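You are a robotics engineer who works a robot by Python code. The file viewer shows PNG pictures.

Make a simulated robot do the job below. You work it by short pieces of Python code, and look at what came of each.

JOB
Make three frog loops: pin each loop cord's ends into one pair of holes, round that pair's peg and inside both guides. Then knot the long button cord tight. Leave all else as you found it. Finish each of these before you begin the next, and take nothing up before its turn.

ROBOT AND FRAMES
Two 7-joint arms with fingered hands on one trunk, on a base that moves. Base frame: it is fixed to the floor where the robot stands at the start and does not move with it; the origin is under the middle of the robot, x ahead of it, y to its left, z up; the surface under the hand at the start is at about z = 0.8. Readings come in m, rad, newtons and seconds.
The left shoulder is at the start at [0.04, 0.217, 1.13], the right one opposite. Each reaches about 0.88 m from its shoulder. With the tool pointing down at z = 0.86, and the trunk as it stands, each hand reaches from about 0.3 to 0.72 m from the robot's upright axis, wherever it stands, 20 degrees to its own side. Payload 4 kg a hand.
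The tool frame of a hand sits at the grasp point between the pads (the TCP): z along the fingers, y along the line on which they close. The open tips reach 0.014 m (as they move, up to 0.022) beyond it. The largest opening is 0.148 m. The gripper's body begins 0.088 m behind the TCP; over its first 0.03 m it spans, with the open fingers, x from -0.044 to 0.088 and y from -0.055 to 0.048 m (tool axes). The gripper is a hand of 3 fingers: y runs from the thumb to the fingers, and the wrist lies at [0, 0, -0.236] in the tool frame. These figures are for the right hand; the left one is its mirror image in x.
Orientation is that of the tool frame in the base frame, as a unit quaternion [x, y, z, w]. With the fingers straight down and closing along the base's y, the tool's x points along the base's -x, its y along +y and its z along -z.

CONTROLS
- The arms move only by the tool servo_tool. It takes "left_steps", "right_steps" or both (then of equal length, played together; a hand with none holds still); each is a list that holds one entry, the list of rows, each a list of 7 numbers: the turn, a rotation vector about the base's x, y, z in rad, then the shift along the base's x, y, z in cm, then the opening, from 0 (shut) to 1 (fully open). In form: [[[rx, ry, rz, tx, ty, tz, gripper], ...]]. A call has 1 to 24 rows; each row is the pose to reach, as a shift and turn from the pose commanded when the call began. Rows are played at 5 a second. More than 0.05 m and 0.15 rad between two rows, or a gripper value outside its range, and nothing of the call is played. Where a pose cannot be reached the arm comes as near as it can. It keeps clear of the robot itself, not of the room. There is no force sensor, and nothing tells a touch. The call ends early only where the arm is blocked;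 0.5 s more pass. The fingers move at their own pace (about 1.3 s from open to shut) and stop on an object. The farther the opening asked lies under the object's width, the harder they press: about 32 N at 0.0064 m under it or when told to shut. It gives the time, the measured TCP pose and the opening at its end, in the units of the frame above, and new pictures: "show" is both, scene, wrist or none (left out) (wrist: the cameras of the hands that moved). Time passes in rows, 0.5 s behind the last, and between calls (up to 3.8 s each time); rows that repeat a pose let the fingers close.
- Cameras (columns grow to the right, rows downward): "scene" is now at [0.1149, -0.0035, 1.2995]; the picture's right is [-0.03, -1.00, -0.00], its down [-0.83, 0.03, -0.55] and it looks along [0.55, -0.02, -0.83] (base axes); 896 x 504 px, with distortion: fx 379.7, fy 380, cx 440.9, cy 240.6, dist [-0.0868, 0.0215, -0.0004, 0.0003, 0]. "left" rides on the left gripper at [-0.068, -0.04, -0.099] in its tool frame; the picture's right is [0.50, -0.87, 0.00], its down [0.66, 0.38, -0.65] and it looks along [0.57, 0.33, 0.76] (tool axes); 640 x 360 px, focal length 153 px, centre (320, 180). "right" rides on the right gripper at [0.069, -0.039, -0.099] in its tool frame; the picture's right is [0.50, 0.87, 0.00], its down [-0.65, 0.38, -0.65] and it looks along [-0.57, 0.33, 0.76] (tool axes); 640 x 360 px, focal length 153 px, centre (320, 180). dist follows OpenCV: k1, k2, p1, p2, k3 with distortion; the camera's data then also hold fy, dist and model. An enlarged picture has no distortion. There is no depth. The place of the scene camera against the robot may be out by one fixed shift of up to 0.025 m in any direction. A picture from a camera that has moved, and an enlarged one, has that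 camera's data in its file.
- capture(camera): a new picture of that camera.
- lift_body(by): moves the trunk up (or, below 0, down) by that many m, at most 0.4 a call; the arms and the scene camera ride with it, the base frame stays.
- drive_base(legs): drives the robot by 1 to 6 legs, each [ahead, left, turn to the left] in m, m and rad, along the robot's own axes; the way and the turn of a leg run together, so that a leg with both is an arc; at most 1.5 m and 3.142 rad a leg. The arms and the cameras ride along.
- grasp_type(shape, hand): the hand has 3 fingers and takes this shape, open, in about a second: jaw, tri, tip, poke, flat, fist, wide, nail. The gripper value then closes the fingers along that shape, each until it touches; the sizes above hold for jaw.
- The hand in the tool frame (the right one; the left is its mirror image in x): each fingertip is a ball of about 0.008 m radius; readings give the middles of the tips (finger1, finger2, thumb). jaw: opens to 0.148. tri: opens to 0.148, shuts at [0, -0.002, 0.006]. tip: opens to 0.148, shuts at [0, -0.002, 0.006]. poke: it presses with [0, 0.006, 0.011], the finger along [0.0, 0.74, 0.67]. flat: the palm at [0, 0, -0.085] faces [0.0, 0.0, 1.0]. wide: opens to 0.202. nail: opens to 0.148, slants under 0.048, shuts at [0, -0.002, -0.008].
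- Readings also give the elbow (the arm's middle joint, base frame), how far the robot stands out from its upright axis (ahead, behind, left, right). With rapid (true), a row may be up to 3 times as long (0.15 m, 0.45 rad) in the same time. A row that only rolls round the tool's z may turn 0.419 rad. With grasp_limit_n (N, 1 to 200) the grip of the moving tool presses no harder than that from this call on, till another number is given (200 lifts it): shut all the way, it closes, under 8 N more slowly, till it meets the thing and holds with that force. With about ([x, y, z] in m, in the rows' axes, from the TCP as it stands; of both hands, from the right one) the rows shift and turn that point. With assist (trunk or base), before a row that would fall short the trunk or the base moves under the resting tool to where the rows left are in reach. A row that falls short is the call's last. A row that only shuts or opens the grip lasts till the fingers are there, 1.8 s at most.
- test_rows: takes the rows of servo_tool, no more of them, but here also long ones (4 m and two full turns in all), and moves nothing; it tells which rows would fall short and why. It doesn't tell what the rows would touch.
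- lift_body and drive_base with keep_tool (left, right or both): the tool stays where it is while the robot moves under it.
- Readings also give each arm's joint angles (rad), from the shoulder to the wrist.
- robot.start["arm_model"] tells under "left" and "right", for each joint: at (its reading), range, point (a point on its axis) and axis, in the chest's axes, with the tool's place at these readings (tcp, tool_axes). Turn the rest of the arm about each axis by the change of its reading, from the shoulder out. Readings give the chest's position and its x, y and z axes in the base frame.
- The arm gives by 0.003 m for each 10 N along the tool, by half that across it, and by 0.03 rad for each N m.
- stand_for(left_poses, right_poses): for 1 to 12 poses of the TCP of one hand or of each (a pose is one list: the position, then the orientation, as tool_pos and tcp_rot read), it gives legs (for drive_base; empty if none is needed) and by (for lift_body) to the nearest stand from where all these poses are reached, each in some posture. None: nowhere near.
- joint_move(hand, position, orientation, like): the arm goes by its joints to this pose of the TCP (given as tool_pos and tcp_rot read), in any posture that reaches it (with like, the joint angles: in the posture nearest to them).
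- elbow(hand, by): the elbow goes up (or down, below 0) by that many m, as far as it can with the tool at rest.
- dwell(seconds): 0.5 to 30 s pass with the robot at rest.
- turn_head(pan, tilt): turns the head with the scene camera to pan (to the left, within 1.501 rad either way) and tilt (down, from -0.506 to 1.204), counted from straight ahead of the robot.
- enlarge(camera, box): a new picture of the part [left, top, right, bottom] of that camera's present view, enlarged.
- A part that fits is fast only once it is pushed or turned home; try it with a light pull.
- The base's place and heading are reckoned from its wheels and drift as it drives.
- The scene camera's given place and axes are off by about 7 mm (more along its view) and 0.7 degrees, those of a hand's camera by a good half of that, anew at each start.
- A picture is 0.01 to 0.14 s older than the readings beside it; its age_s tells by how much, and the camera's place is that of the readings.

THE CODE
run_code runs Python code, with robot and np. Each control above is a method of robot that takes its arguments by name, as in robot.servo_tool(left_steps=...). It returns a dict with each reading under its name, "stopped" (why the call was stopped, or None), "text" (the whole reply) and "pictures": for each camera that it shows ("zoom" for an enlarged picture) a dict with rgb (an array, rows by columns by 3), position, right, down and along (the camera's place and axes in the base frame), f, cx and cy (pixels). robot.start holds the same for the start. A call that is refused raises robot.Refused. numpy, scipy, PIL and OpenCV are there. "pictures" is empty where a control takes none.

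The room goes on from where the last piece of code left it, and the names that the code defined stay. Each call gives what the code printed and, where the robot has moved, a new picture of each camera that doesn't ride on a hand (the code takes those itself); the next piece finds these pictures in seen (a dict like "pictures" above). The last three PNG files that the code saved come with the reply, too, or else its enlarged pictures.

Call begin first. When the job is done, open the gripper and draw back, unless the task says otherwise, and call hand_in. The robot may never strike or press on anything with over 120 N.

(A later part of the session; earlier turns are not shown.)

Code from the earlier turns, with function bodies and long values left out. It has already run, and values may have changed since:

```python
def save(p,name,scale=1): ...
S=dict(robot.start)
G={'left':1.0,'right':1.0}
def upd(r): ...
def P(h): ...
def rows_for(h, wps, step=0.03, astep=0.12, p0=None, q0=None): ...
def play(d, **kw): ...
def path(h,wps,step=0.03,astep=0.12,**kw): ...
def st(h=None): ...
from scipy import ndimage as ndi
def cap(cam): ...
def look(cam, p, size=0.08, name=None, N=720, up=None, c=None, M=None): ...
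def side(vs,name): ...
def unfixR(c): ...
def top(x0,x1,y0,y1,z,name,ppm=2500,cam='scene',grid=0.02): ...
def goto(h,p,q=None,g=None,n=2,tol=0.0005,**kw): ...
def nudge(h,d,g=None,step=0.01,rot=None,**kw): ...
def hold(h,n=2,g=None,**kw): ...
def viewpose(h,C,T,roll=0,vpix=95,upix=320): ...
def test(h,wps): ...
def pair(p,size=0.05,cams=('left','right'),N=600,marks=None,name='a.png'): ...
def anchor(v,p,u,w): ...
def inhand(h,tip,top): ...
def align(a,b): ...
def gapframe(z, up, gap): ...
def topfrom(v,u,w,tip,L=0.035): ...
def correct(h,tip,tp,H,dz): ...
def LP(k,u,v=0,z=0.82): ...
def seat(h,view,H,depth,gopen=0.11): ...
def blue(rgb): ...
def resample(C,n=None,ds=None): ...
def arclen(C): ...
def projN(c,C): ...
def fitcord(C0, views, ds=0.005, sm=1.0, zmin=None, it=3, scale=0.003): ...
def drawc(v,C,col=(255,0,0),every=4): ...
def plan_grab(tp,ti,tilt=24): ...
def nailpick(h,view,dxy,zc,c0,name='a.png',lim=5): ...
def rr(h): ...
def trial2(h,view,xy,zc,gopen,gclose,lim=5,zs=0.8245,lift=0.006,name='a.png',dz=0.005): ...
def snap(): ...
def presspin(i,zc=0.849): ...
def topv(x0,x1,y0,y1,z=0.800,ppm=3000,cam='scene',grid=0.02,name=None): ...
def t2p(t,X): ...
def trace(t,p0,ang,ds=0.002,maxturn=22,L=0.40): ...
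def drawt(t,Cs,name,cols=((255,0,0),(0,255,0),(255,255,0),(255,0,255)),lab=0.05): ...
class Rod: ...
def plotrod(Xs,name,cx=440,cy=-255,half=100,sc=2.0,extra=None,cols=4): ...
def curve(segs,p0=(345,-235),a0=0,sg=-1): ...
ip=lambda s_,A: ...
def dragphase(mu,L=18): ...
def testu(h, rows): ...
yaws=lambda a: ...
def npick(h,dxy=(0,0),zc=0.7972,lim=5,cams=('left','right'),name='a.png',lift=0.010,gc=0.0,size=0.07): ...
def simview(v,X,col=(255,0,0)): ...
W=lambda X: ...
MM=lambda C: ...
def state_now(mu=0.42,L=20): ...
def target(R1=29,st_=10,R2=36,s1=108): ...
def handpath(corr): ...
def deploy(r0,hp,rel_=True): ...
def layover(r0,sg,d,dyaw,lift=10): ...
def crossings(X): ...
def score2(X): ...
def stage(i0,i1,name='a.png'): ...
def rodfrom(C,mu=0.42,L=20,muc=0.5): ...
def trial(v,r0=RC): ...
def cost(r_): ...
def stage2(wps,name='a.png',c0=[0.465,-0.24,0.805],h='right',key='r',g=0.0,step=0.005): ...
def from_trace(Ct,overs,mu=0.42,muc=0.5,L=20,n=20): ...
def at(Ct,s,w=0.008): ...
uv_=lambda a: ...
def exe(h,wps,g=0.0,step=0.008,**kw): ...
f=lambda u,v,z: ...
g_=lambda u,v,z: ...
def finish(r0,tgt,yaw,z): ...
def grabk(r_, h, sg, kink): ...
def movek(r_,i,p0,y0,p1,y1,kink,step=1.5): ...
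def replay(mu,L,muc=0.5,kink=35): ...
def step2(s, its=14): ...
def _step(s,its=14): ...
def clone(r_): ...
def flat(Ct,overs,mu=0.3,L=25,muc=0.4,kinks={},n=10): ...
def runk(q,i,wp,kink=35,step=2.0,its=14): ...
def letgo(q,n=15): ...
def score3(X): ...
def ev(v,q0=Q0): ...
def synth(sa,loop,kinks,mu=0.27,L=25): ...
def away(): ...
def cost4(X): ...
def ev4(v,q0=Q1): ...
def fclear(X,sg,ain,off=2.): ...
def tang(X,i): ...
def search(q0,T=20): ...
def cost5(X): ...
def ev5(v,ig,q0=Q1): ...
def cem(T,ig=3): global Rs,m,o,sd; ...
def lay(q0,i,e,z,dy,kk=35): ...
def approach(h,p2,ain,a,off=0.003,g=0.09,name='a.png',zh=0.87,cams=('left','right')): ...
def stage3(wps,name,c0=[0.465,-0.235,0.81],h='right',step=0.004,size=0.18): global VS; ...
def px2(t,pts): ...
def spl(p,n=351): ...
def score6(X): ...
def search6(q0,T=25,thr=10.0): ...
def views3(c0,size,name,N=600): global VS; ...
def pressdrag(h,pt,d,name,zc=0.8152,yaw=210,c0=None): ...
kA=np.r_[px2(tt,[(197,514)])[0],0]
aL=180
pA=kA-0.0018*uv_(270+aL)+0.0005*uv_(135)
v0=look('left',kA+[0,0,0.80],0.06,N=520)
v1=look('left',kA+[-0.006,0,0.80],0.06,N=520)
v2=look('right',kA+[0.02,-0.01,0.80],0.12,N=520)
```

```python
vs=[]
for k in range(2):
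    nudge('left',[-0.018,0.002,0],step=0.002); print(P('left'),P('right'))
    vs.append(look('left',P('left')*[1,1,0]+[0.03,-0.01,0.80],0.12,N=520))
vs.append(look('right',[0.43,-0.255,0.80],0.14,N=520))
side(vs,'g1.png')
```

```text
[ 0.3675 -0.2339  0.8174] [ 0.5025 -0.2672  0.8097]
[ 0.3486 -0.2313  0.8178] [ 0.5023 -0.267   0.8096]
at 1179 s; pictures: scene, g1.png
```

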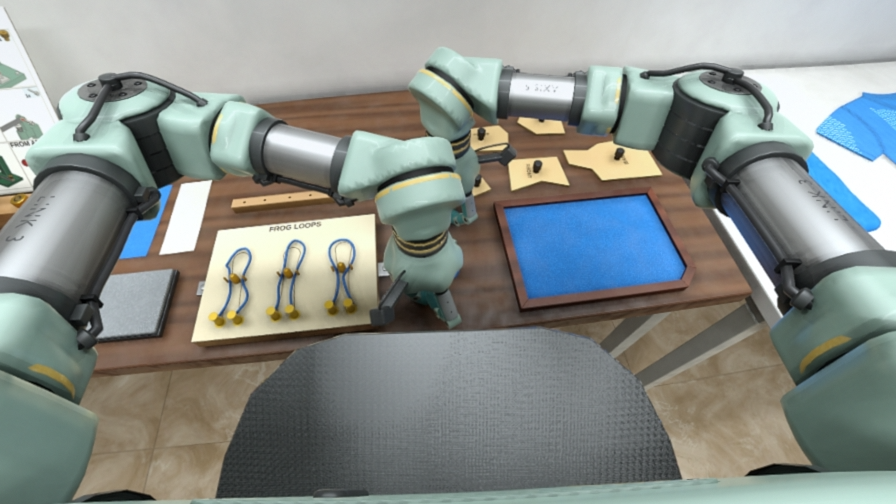

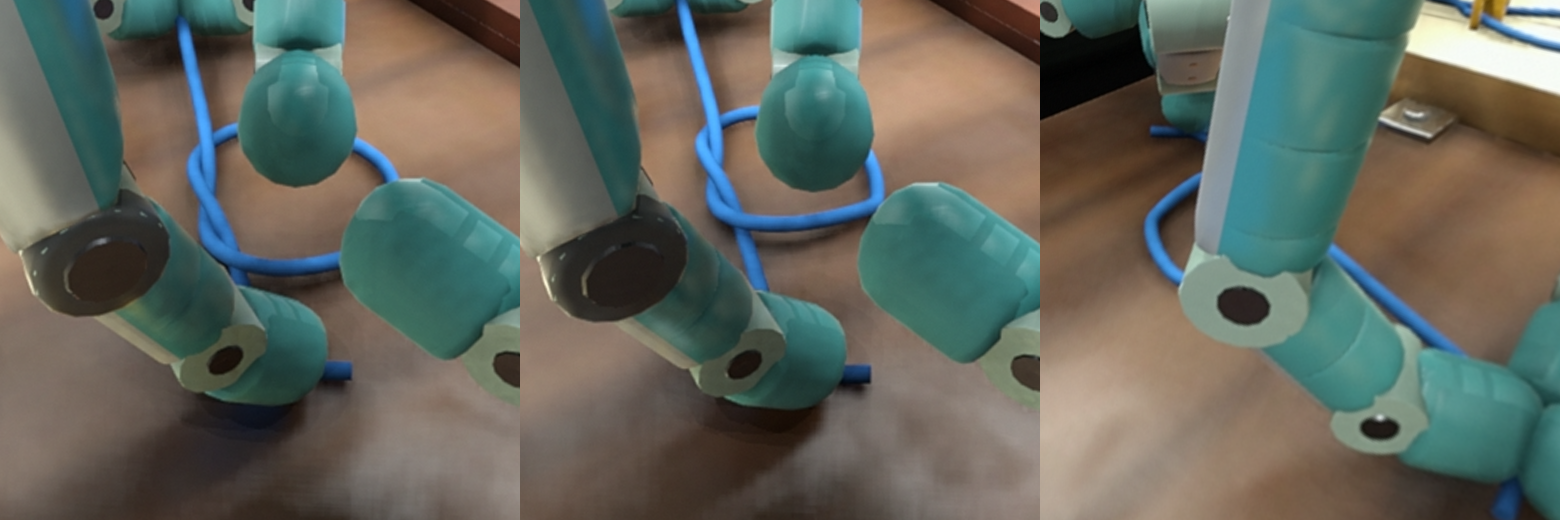

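```python
vs=[]
for p in ([0.533,-0.258,0.812],[0.563,-0.250,0.812]):
    path('right',[(p,yaws(85),0.0)],step=0.003); print(P('left'),P('right'),np.linalg.norm(P('left')[:2]-P('right')[:2]))
    vs.append(look('left',[0.43,-0.245,0.80],0.12,N=520))
vs.append(look('right',[0.44,-0.245,0.80],0.14,N=520))
side(vs,'g2.png')
```

```text
[ 0.3484 -0.2314  0.8179] [ 0.5324 -0.2584  0.811 ] 0.1859704277566732
[ 0.3484 -0.2313  0.8178] [ 0.5632 -0.2498  0.8133] 0.2155951993899679
at 1184 s; pictures: scene, g2.png
```

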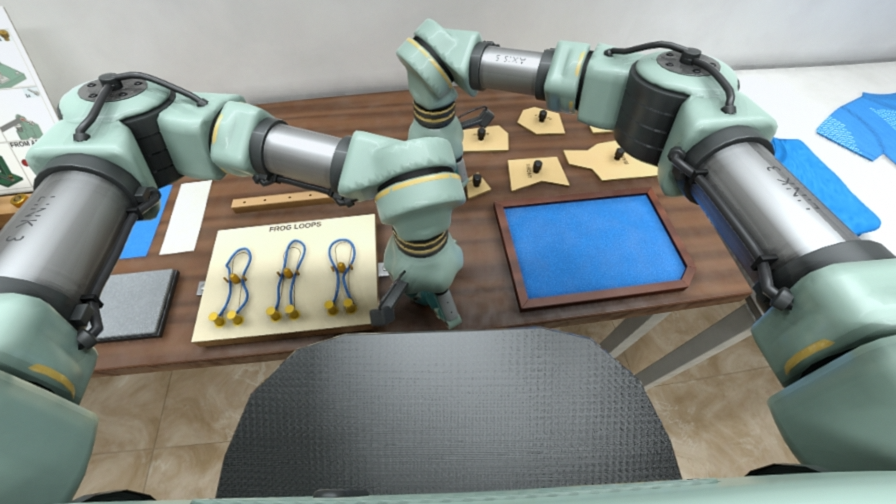

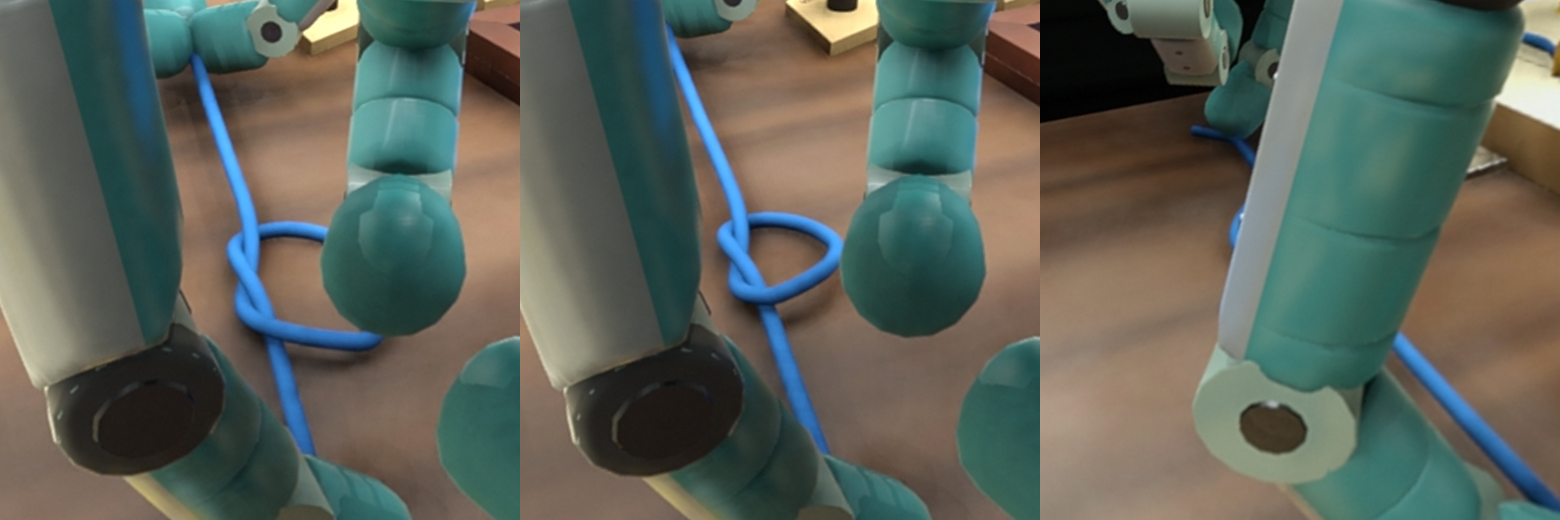

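```python
def pullto(D,step=0.002,z=0.812):
    pl=P('left'); u=np.array([0.612,-0.243])-pl[:2]; u/=np.linalg.norm(u)
    path('right',[(np.r_[pl[:2]+u*D,z],yaws(85),0.0)],step=step); print(D,P('left'),P('right'),round(np.linalg.norm(P('left')[:2]-P('right')[:2]),4), 'short' in S['text'])
kn=np.array([0.448,-0.238,0.803]); vs=[]
for D in (0.240,0.255,0.265):
    pullto(D); vs.append(look('left',kn,0.07,N=520))
side(vs,'g3.png')
```

```text
0.24 [ 0.3483 -0.2314  0.8177] [ 0.5887 -0.2419  0.8123] 0.2406 False
0.255 [ 0.3483 -0.2313  0.8177] [ 0.6014 -0.2415  0.8112] 0.2533 False
0.265 [ 0.3483 -0.2314  0.818 ] [ 0.6146 -0.2432  0.8112] 0.2666 False
at 1192 s; pictures: scene, g3.png
```

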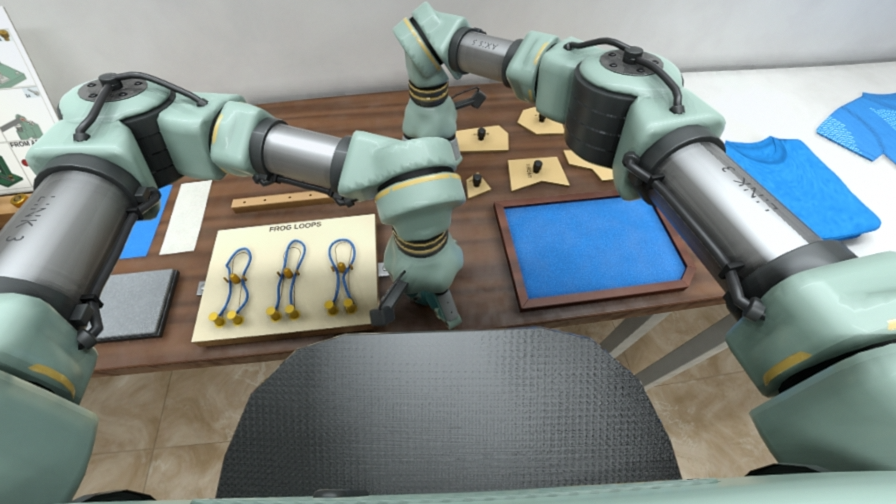

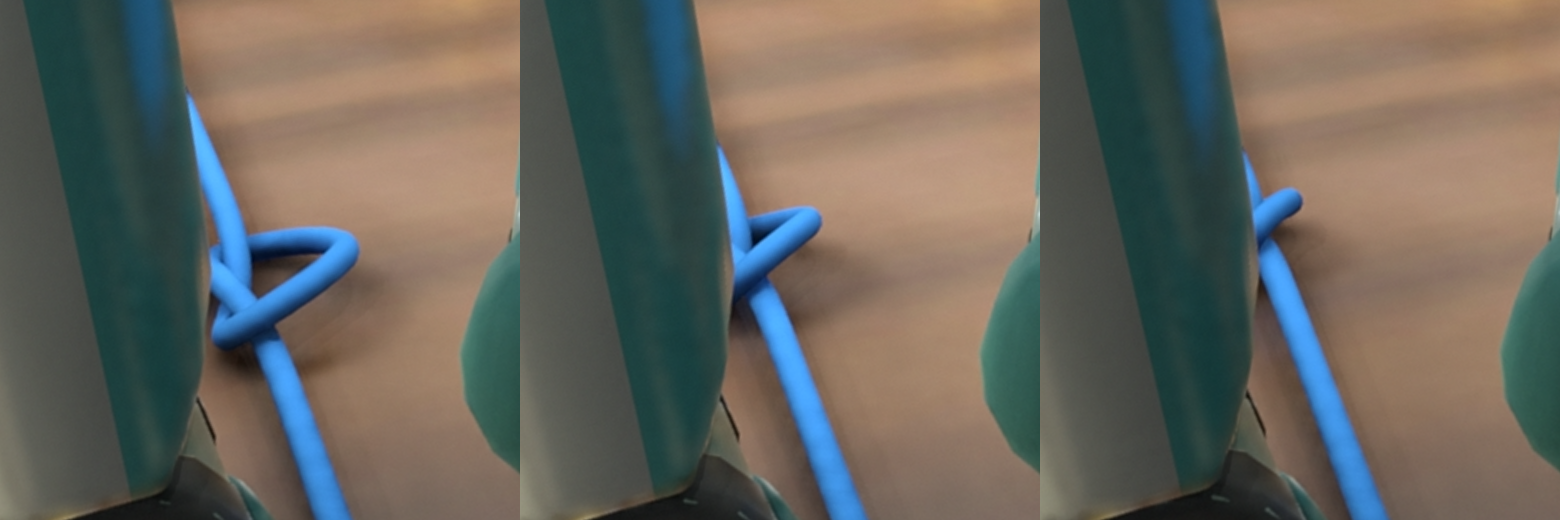

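```python
def pull3(D,step=0.0015):
    pl=P('left')*[1,1,0]+[0,0,0.80]; u=np.array([0.612,-0.268,0.838])-pl; u/=np.linalg.norm(u)
    path('right',[(pl+u*D,yaws(80),0.0)],step=step); pl=P('left')*[1,1,0]+[0,0,0.80]; print(D,P('left'),P('right'),round(np.linalg.norm(pl-P('right')),4), 'short' in S['text'])
path('right',[([0.612,-0.243,0.836],yaws(85),0.0)],step=0.004)
kn=np.array([0.457,-0.246,0.815]); vs=[]
for D in (0.267,0.272,0.277):
    pull3(D,0.003); vs.append(look('left',kn,0.05,N=520))
side(vs,'g4.png')
side([look('left',P('left')*[1,1,0]+[0,0,0.802],0.06,N=450),look('right',P('right'),0.06,N=450),look('right',kn,0.06,N=450)],'g5.png')
```

```text
0.267 [ 0.3483 -0.2313  0.818 ] [ 0.6108 -0.2664  0.8372] 0.2674 False
0.272 [ 0.3483 -0.2314  0.8179] [ 0.6134 -0.2682  0.8382] 0.2704 False
0.277 [ 0.349  -0.2315  0.8179] [ 0.6223 -0.2683  0.8384] 0.2784 False
at 1198 s; pictures: scene, g4.png, g5.png
```

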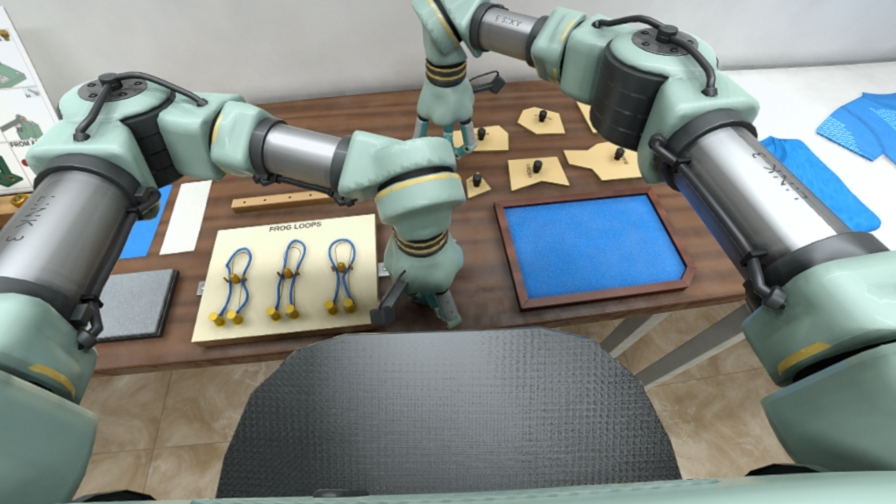

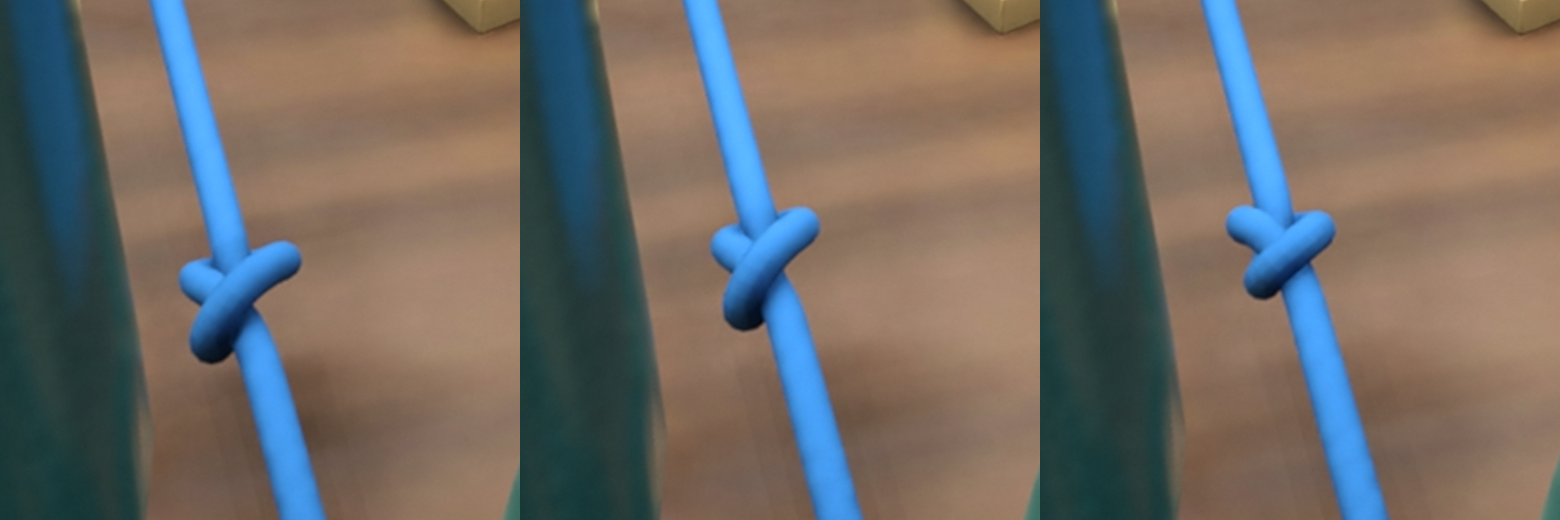

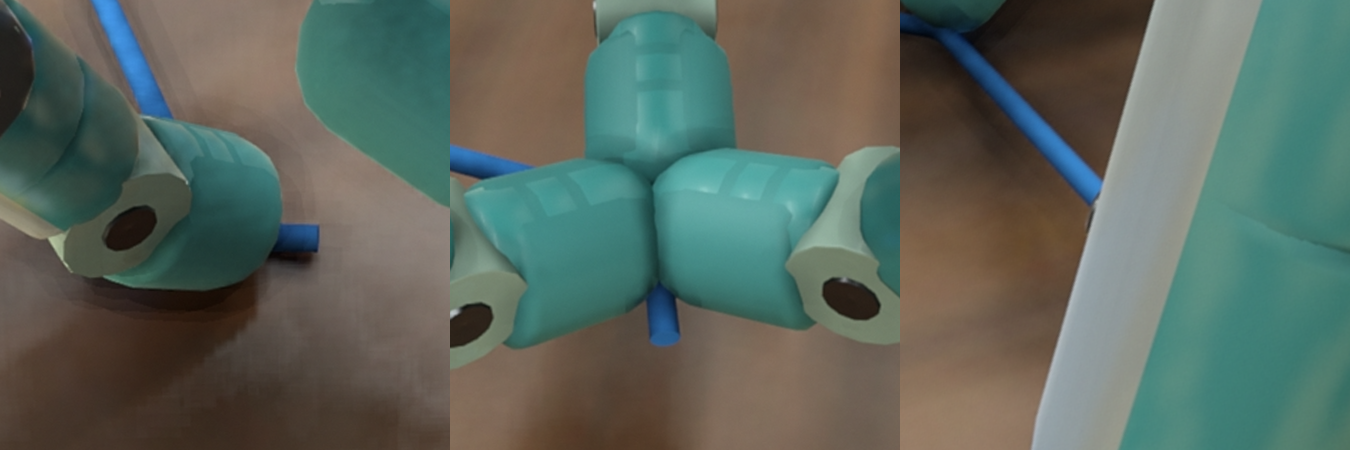

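```python
nudge('left',[0,0,-0.002],step=0.001); print(P('left'))
hold('right',3,0.0,grasp_limit_n=16)
u3=P('right')-(P('left')*[1,1,0]+[0,0,0.80]); u3/=np.linalg.norm(u3); kn=np.array([0.464,-0.247,0.817]); vs=[]; v2=[]
for k in range(2):
    nudge('right',u3*0.003,step=0.001); print(P('left'),P('right'),round(np.linalg.norm(P('left')*[1,1,0]+[0,0,0.80]-P('right')),4),'short' in S['text'])
    vs.append(look('left',kn,0.04,N=450))
vs+=[look('left',P('left')*[1,1,0]+[0,0,0.802],0.06,N=450),look('right',P('right'),0.06,N=450)]
side(vs,'g6.png')
```

```text
[ 0.3478 -0.2311  0.8167]
[ 0.3481 -0.231   0.8169] [ 0.623  -0.2698  0.8398] 0.2805 False
[ 0.3488 -0.2318  0.8167] [ 0.6258 -0.2693  0.8404] 0.2824 False
at 1201 s; pictures: scene, g6.png
```

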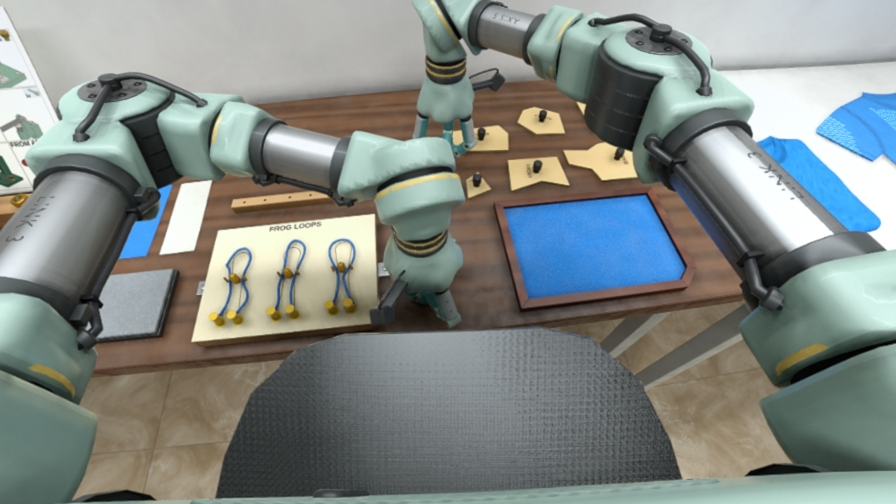

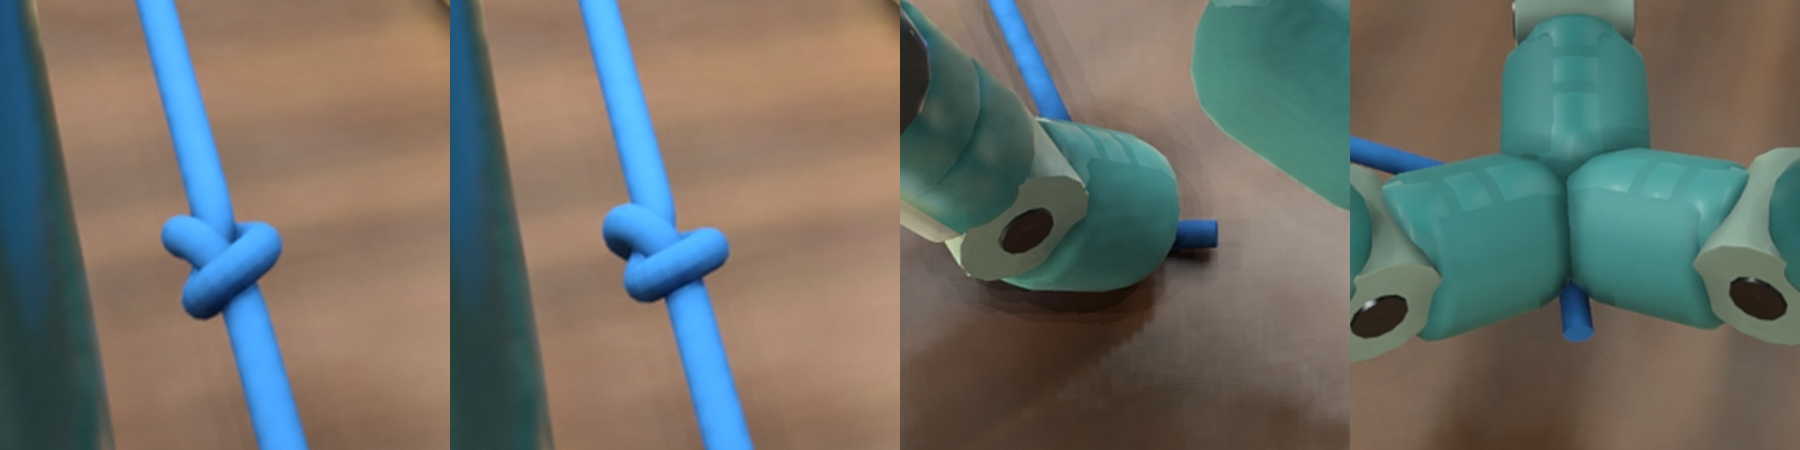

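```python
vs=[]
for k in range(2):
    nudge('right',u3*0.003,step=0.001); print(P('left'),P('right'),round(np.linalg.norm(P('left')*[1,1,0]+[0,0,0.80]-P('right')),4),'short' in S['text'])
    vs.append(look('left',kn,0.04,N=450))
vs+=[look('left',P('left')*[1,1,0]+[0,0,0.802],0.06,N=450),look('right',P('right'),0.06,N=450)]
side(vs,'g7.png')
```

```text
[ 0.3492 -0.2318  0.8167] [ 0.6285 -0.27    0.8415] 0.2849 False
[ 0.3494 -0.2316  0.8181] [ 0.6304 -0.2698  0.8389] 0.2862 False
at 1203 s; pictures: scene, g7.png
```

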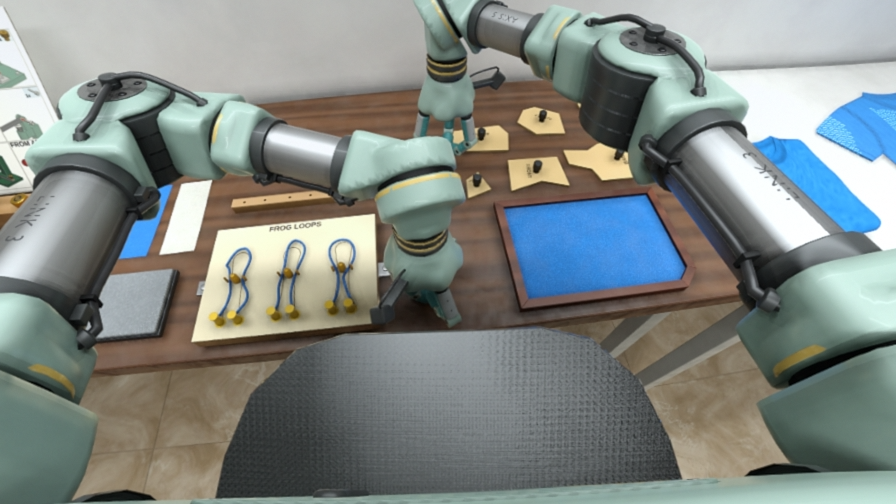

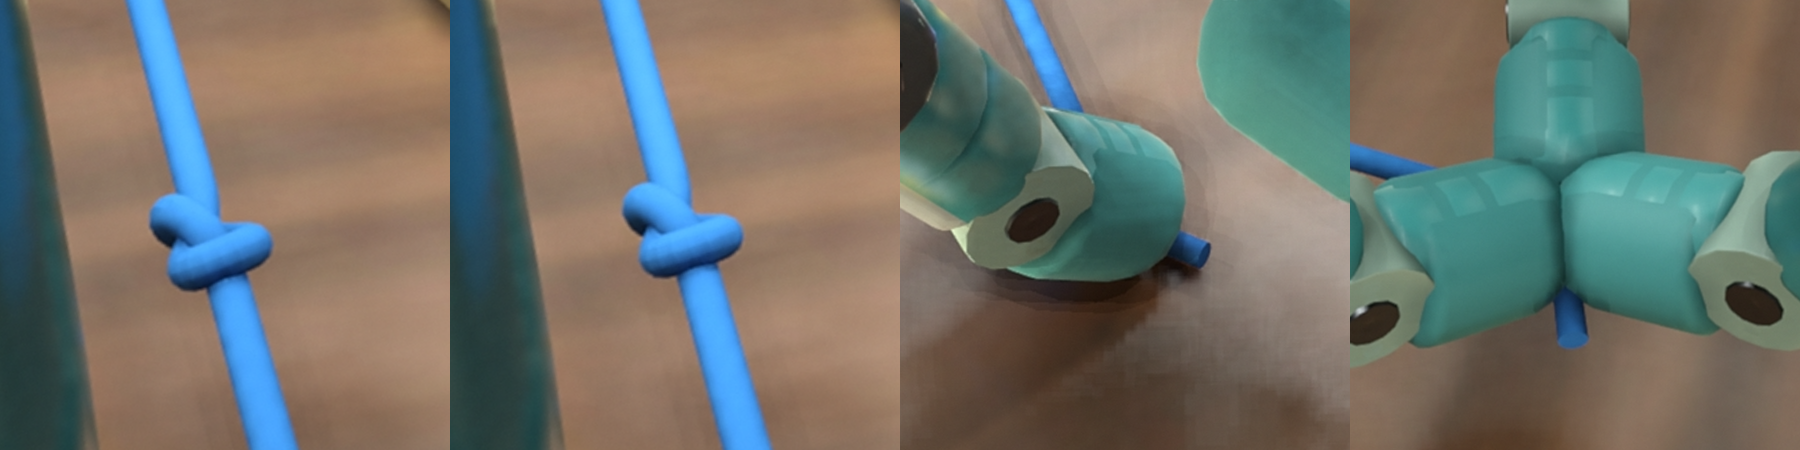

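```python
nudge('right',-u3*0.012,step=0.002)
v1=look('left',kn+[-0.003,0,-0.004],0.04,N=450)
path('right',[([0.615,-0.232,0.832],yaws(88),0.0),([0.617,-0.228,0.806],yaws(88),0.0)],step=0.004); print(P('right'))
nudge('left',[0,0,0.012],step=0.002); nudge('left',[0,0,0.05],step=0.012)
path('right',[(None,None,0.03,2),(None,None,0.09,3)]); hold('right',2)
nudge('right',[0,0,0.012],step=0.003); nudge('right',[0,0,0.05],step=0.012)
v2=look('right',[0.615,-0.228,0.81],0.10,N=450)
side([v1,v2],'g8.png'); st()
```

```text
[ 0.6144 -0.2267  0.806 ]
left [ 0.3475 -0.2319  0.8767] [ 1.     0.    -0.001 -0.002] w 0.0 j [1.541, 0.29, -1.628, 2.166, -2.225, 1.864, 2.854] el [0.3934, 0.0403, 1.1274]
right [ 0.6139 -0.2287  0.8683] [-0.693  0.721  0.    -0.004] w 0.0137 j [1.548, -0.072, -1.669, 0.761, -2.082, 1.801, 0.311] el [0.4024, -0.4125, 1.13]
t 1216.9
at 1217 s; pictures: scene, g8.png
```

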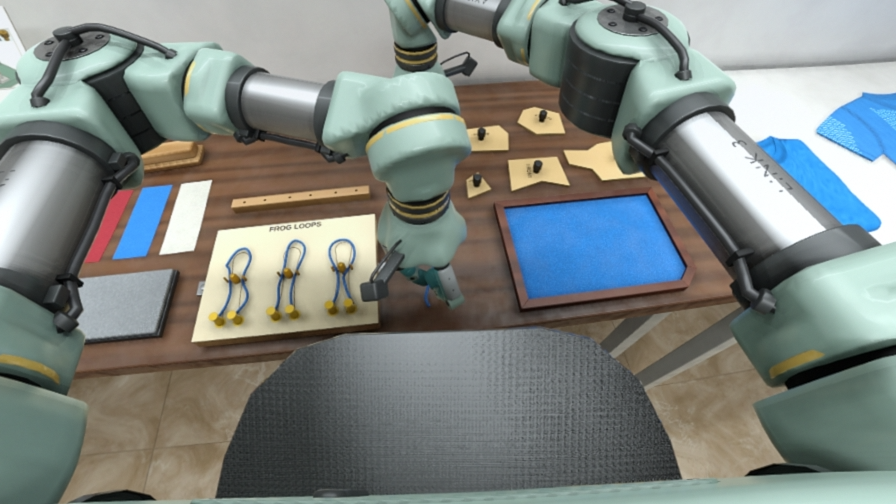

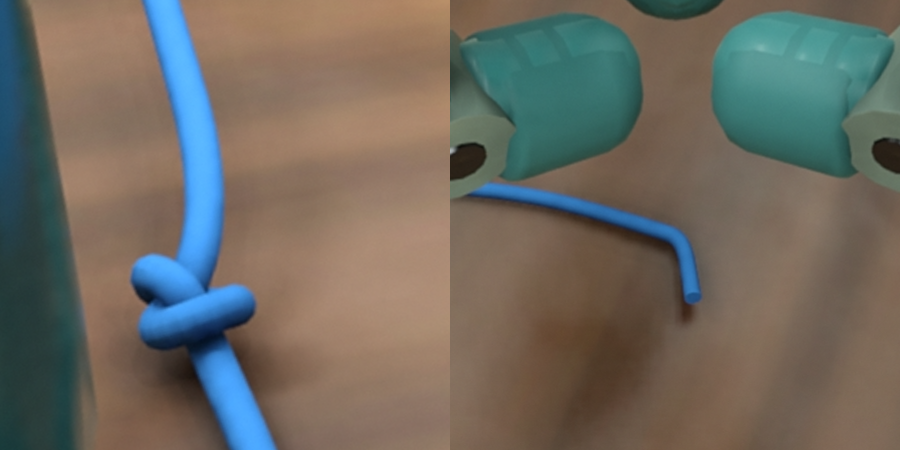

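```python
play({'left':rows_for('left',[([0.36,-0.21,0.95],yaws(170),1.0),([0.42,-0.02,0.99],yaws(60),1.0)],0.025,0.12),
      'right':rows_for('right',[([0.59,-0.25,0.94],yaws(85),0.09),([0.45,-0.46,0.97],yaws(40),0.09)],0.025,0.12)})
upd(robot.dwell(seconds=10))
tt=topv(0.31,0.65,-0.32,-0.16,ppm=2800,name='h1.png')
m_=blue(tt['raw']); lab,nl=ndi.label(ndi.binary_opening(m_)); k=np.argmax(np.bincount(lab.ravel())[1:])+1; dt=ndi.distance_transform_edt(lab==k); v_,u_=np.unravel_index(dt.argmax(),dt.shape)
KN=np.r_[px2(tt,[(u_,v_)])[0],0.803]; print(KN,dt.max()/tt['ppm'])
side([look(c,KN,0.045,N=520) for c in('scene','right','left')],'h2.png')
```

```text
[ 0.4621 -0.2404  0.803 ] 0.005050762722761054
at 1232 s; pictures: scene, h1.png, h2.png
```

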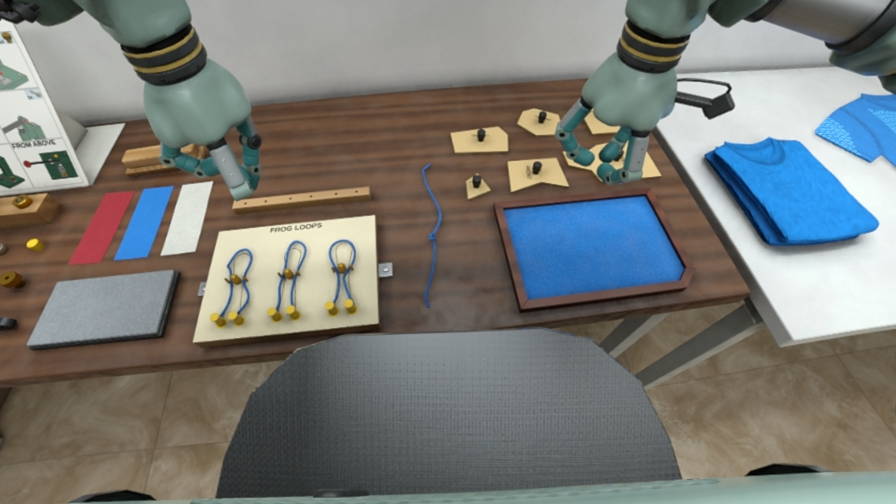

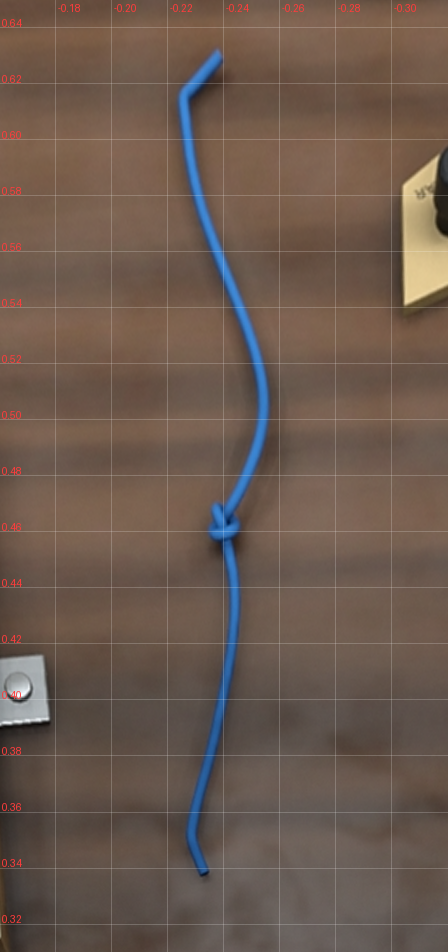

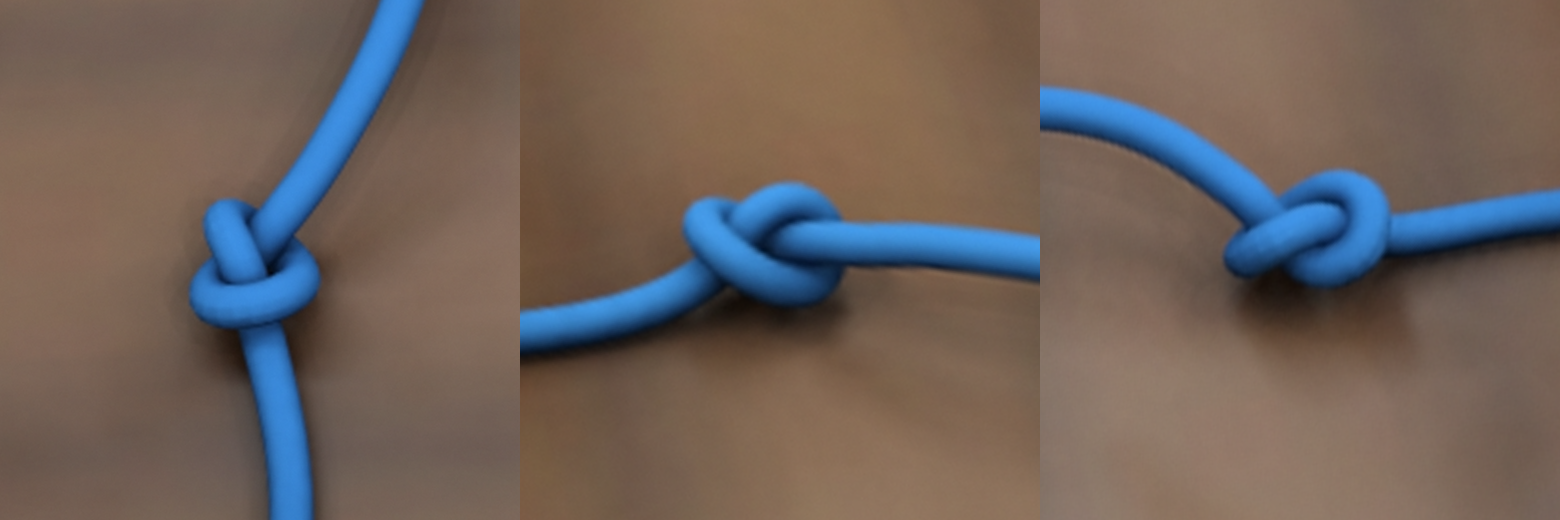

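```python
play({'left':rows_for('left',[([0.40,0.16,1.03],yaws(30),1.0)],0.025,0.12),'right':rows_for('right',[([0.38,-0.60,1.03],yaws(20),0.09)],0.025,0.12)})
for h in('left','right'): upd(robot.grasp_type(shape='jaw',hand=h)); G[h]=1
upd(robot.dwell(seconds=5)); st()
top(0.29,0.50,-0.18,0.12,0.823,'i1.png',ppm=3300)
side([look('scene',LP(k,0.04,0,0.828),0.11,N=520,up=np.array([1.,0,0])) for k in range(3)],'i2.png')
side([robot.start['pictures']['scene'],look('scene',KN,0.05,N=504)],'i3.png')
```

```text
left [0.4001 0.1603 1.0298] [-0.2571  0.9664 -0.002   0.002 ] w 0.148 j [2.314, 1.232, -2.093, 1.915, -1.979, 2.046, -1.108] el [0.1531, 0.3007, 1.2283]
right [ 0.38   -0.6029  1.0289] [-0.172   0.9851 -0.001  -0.001 ] w 0.1469 j [1.817, 1.203, -1.438, 2.094, -2.166, 2.325, 1.302] el [0.1955, -0.7962, 1.1842]
t 1241.2
at 1241 s; pictures: scene, i1.png, i2.png, i3.png
```

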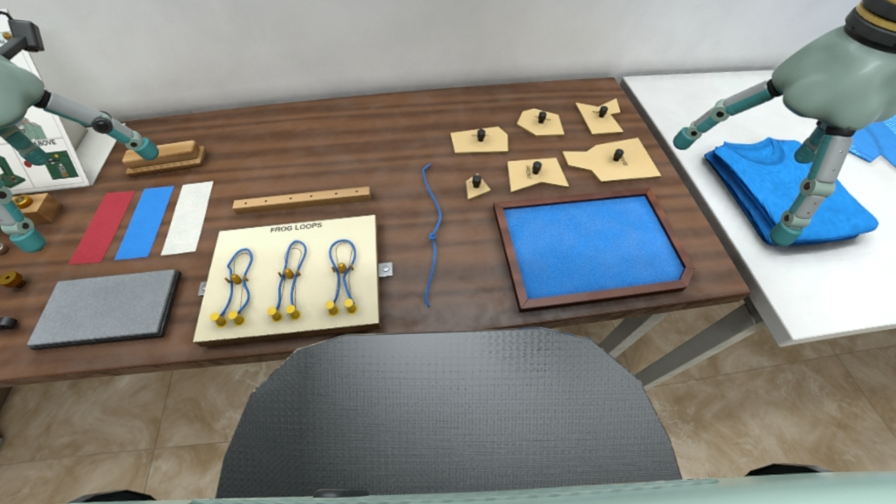

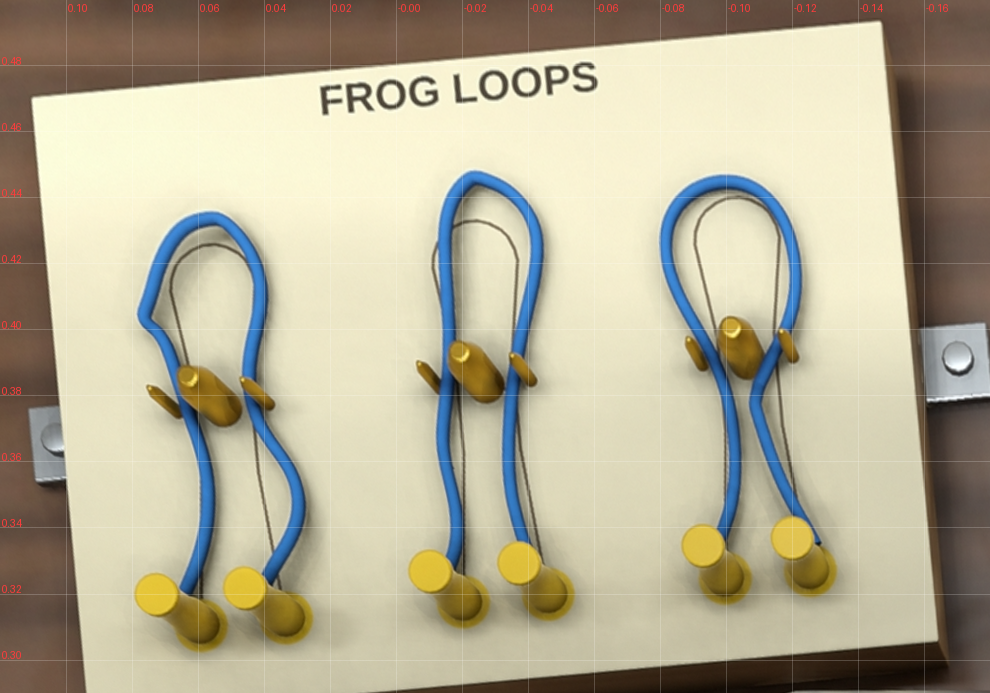

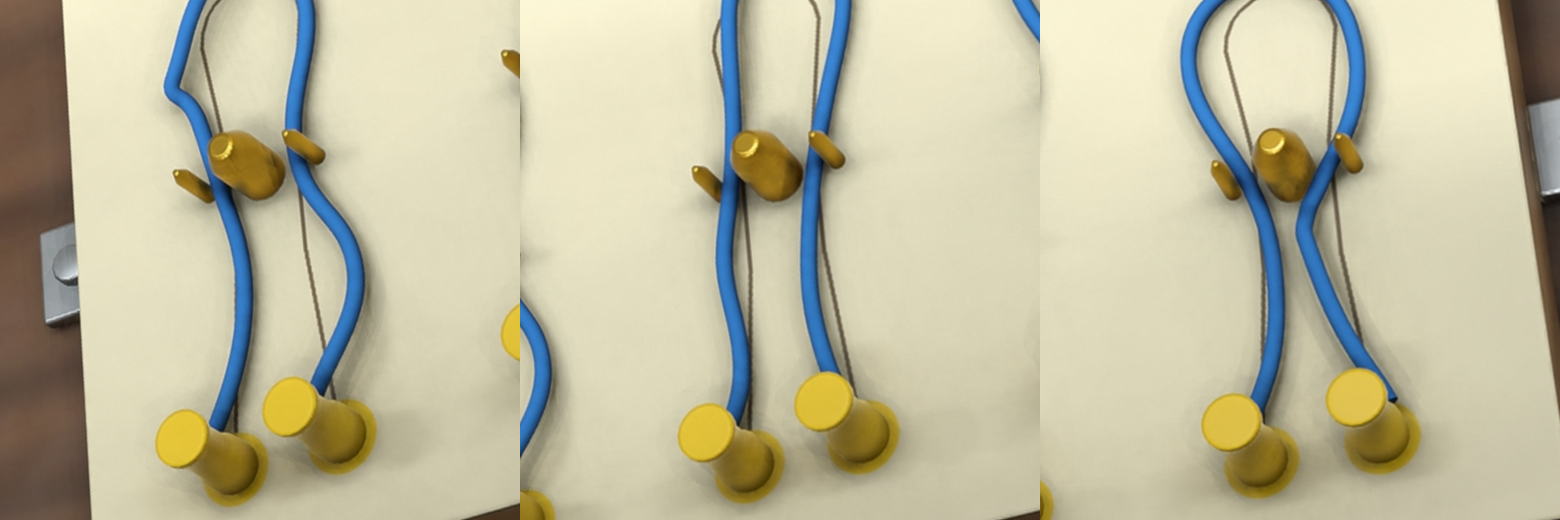

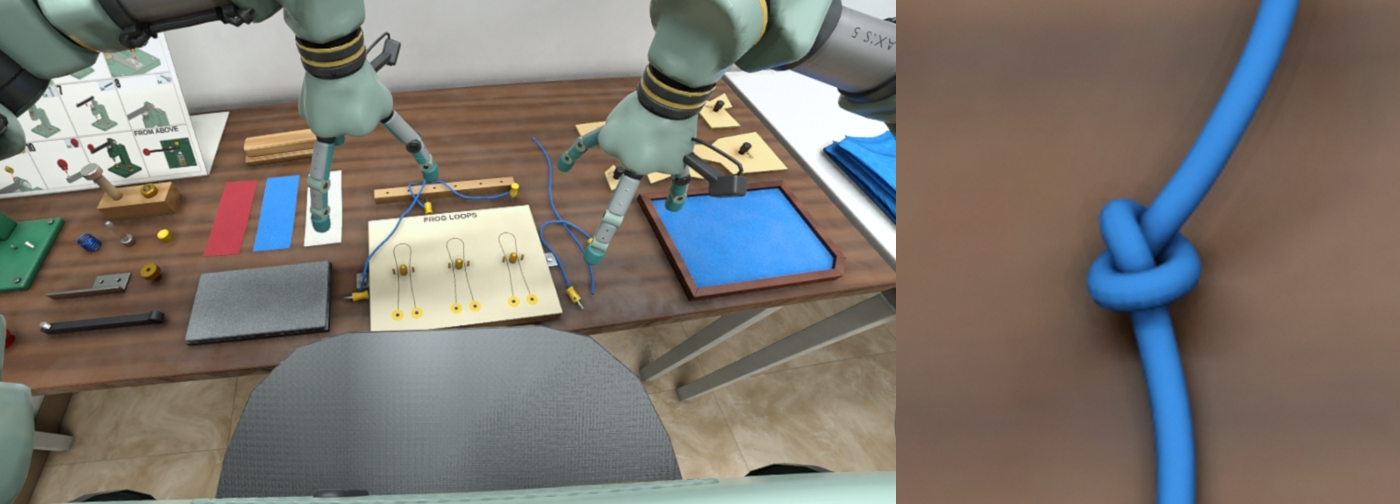

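Request:
hand_in()

```text
Handed in.
```

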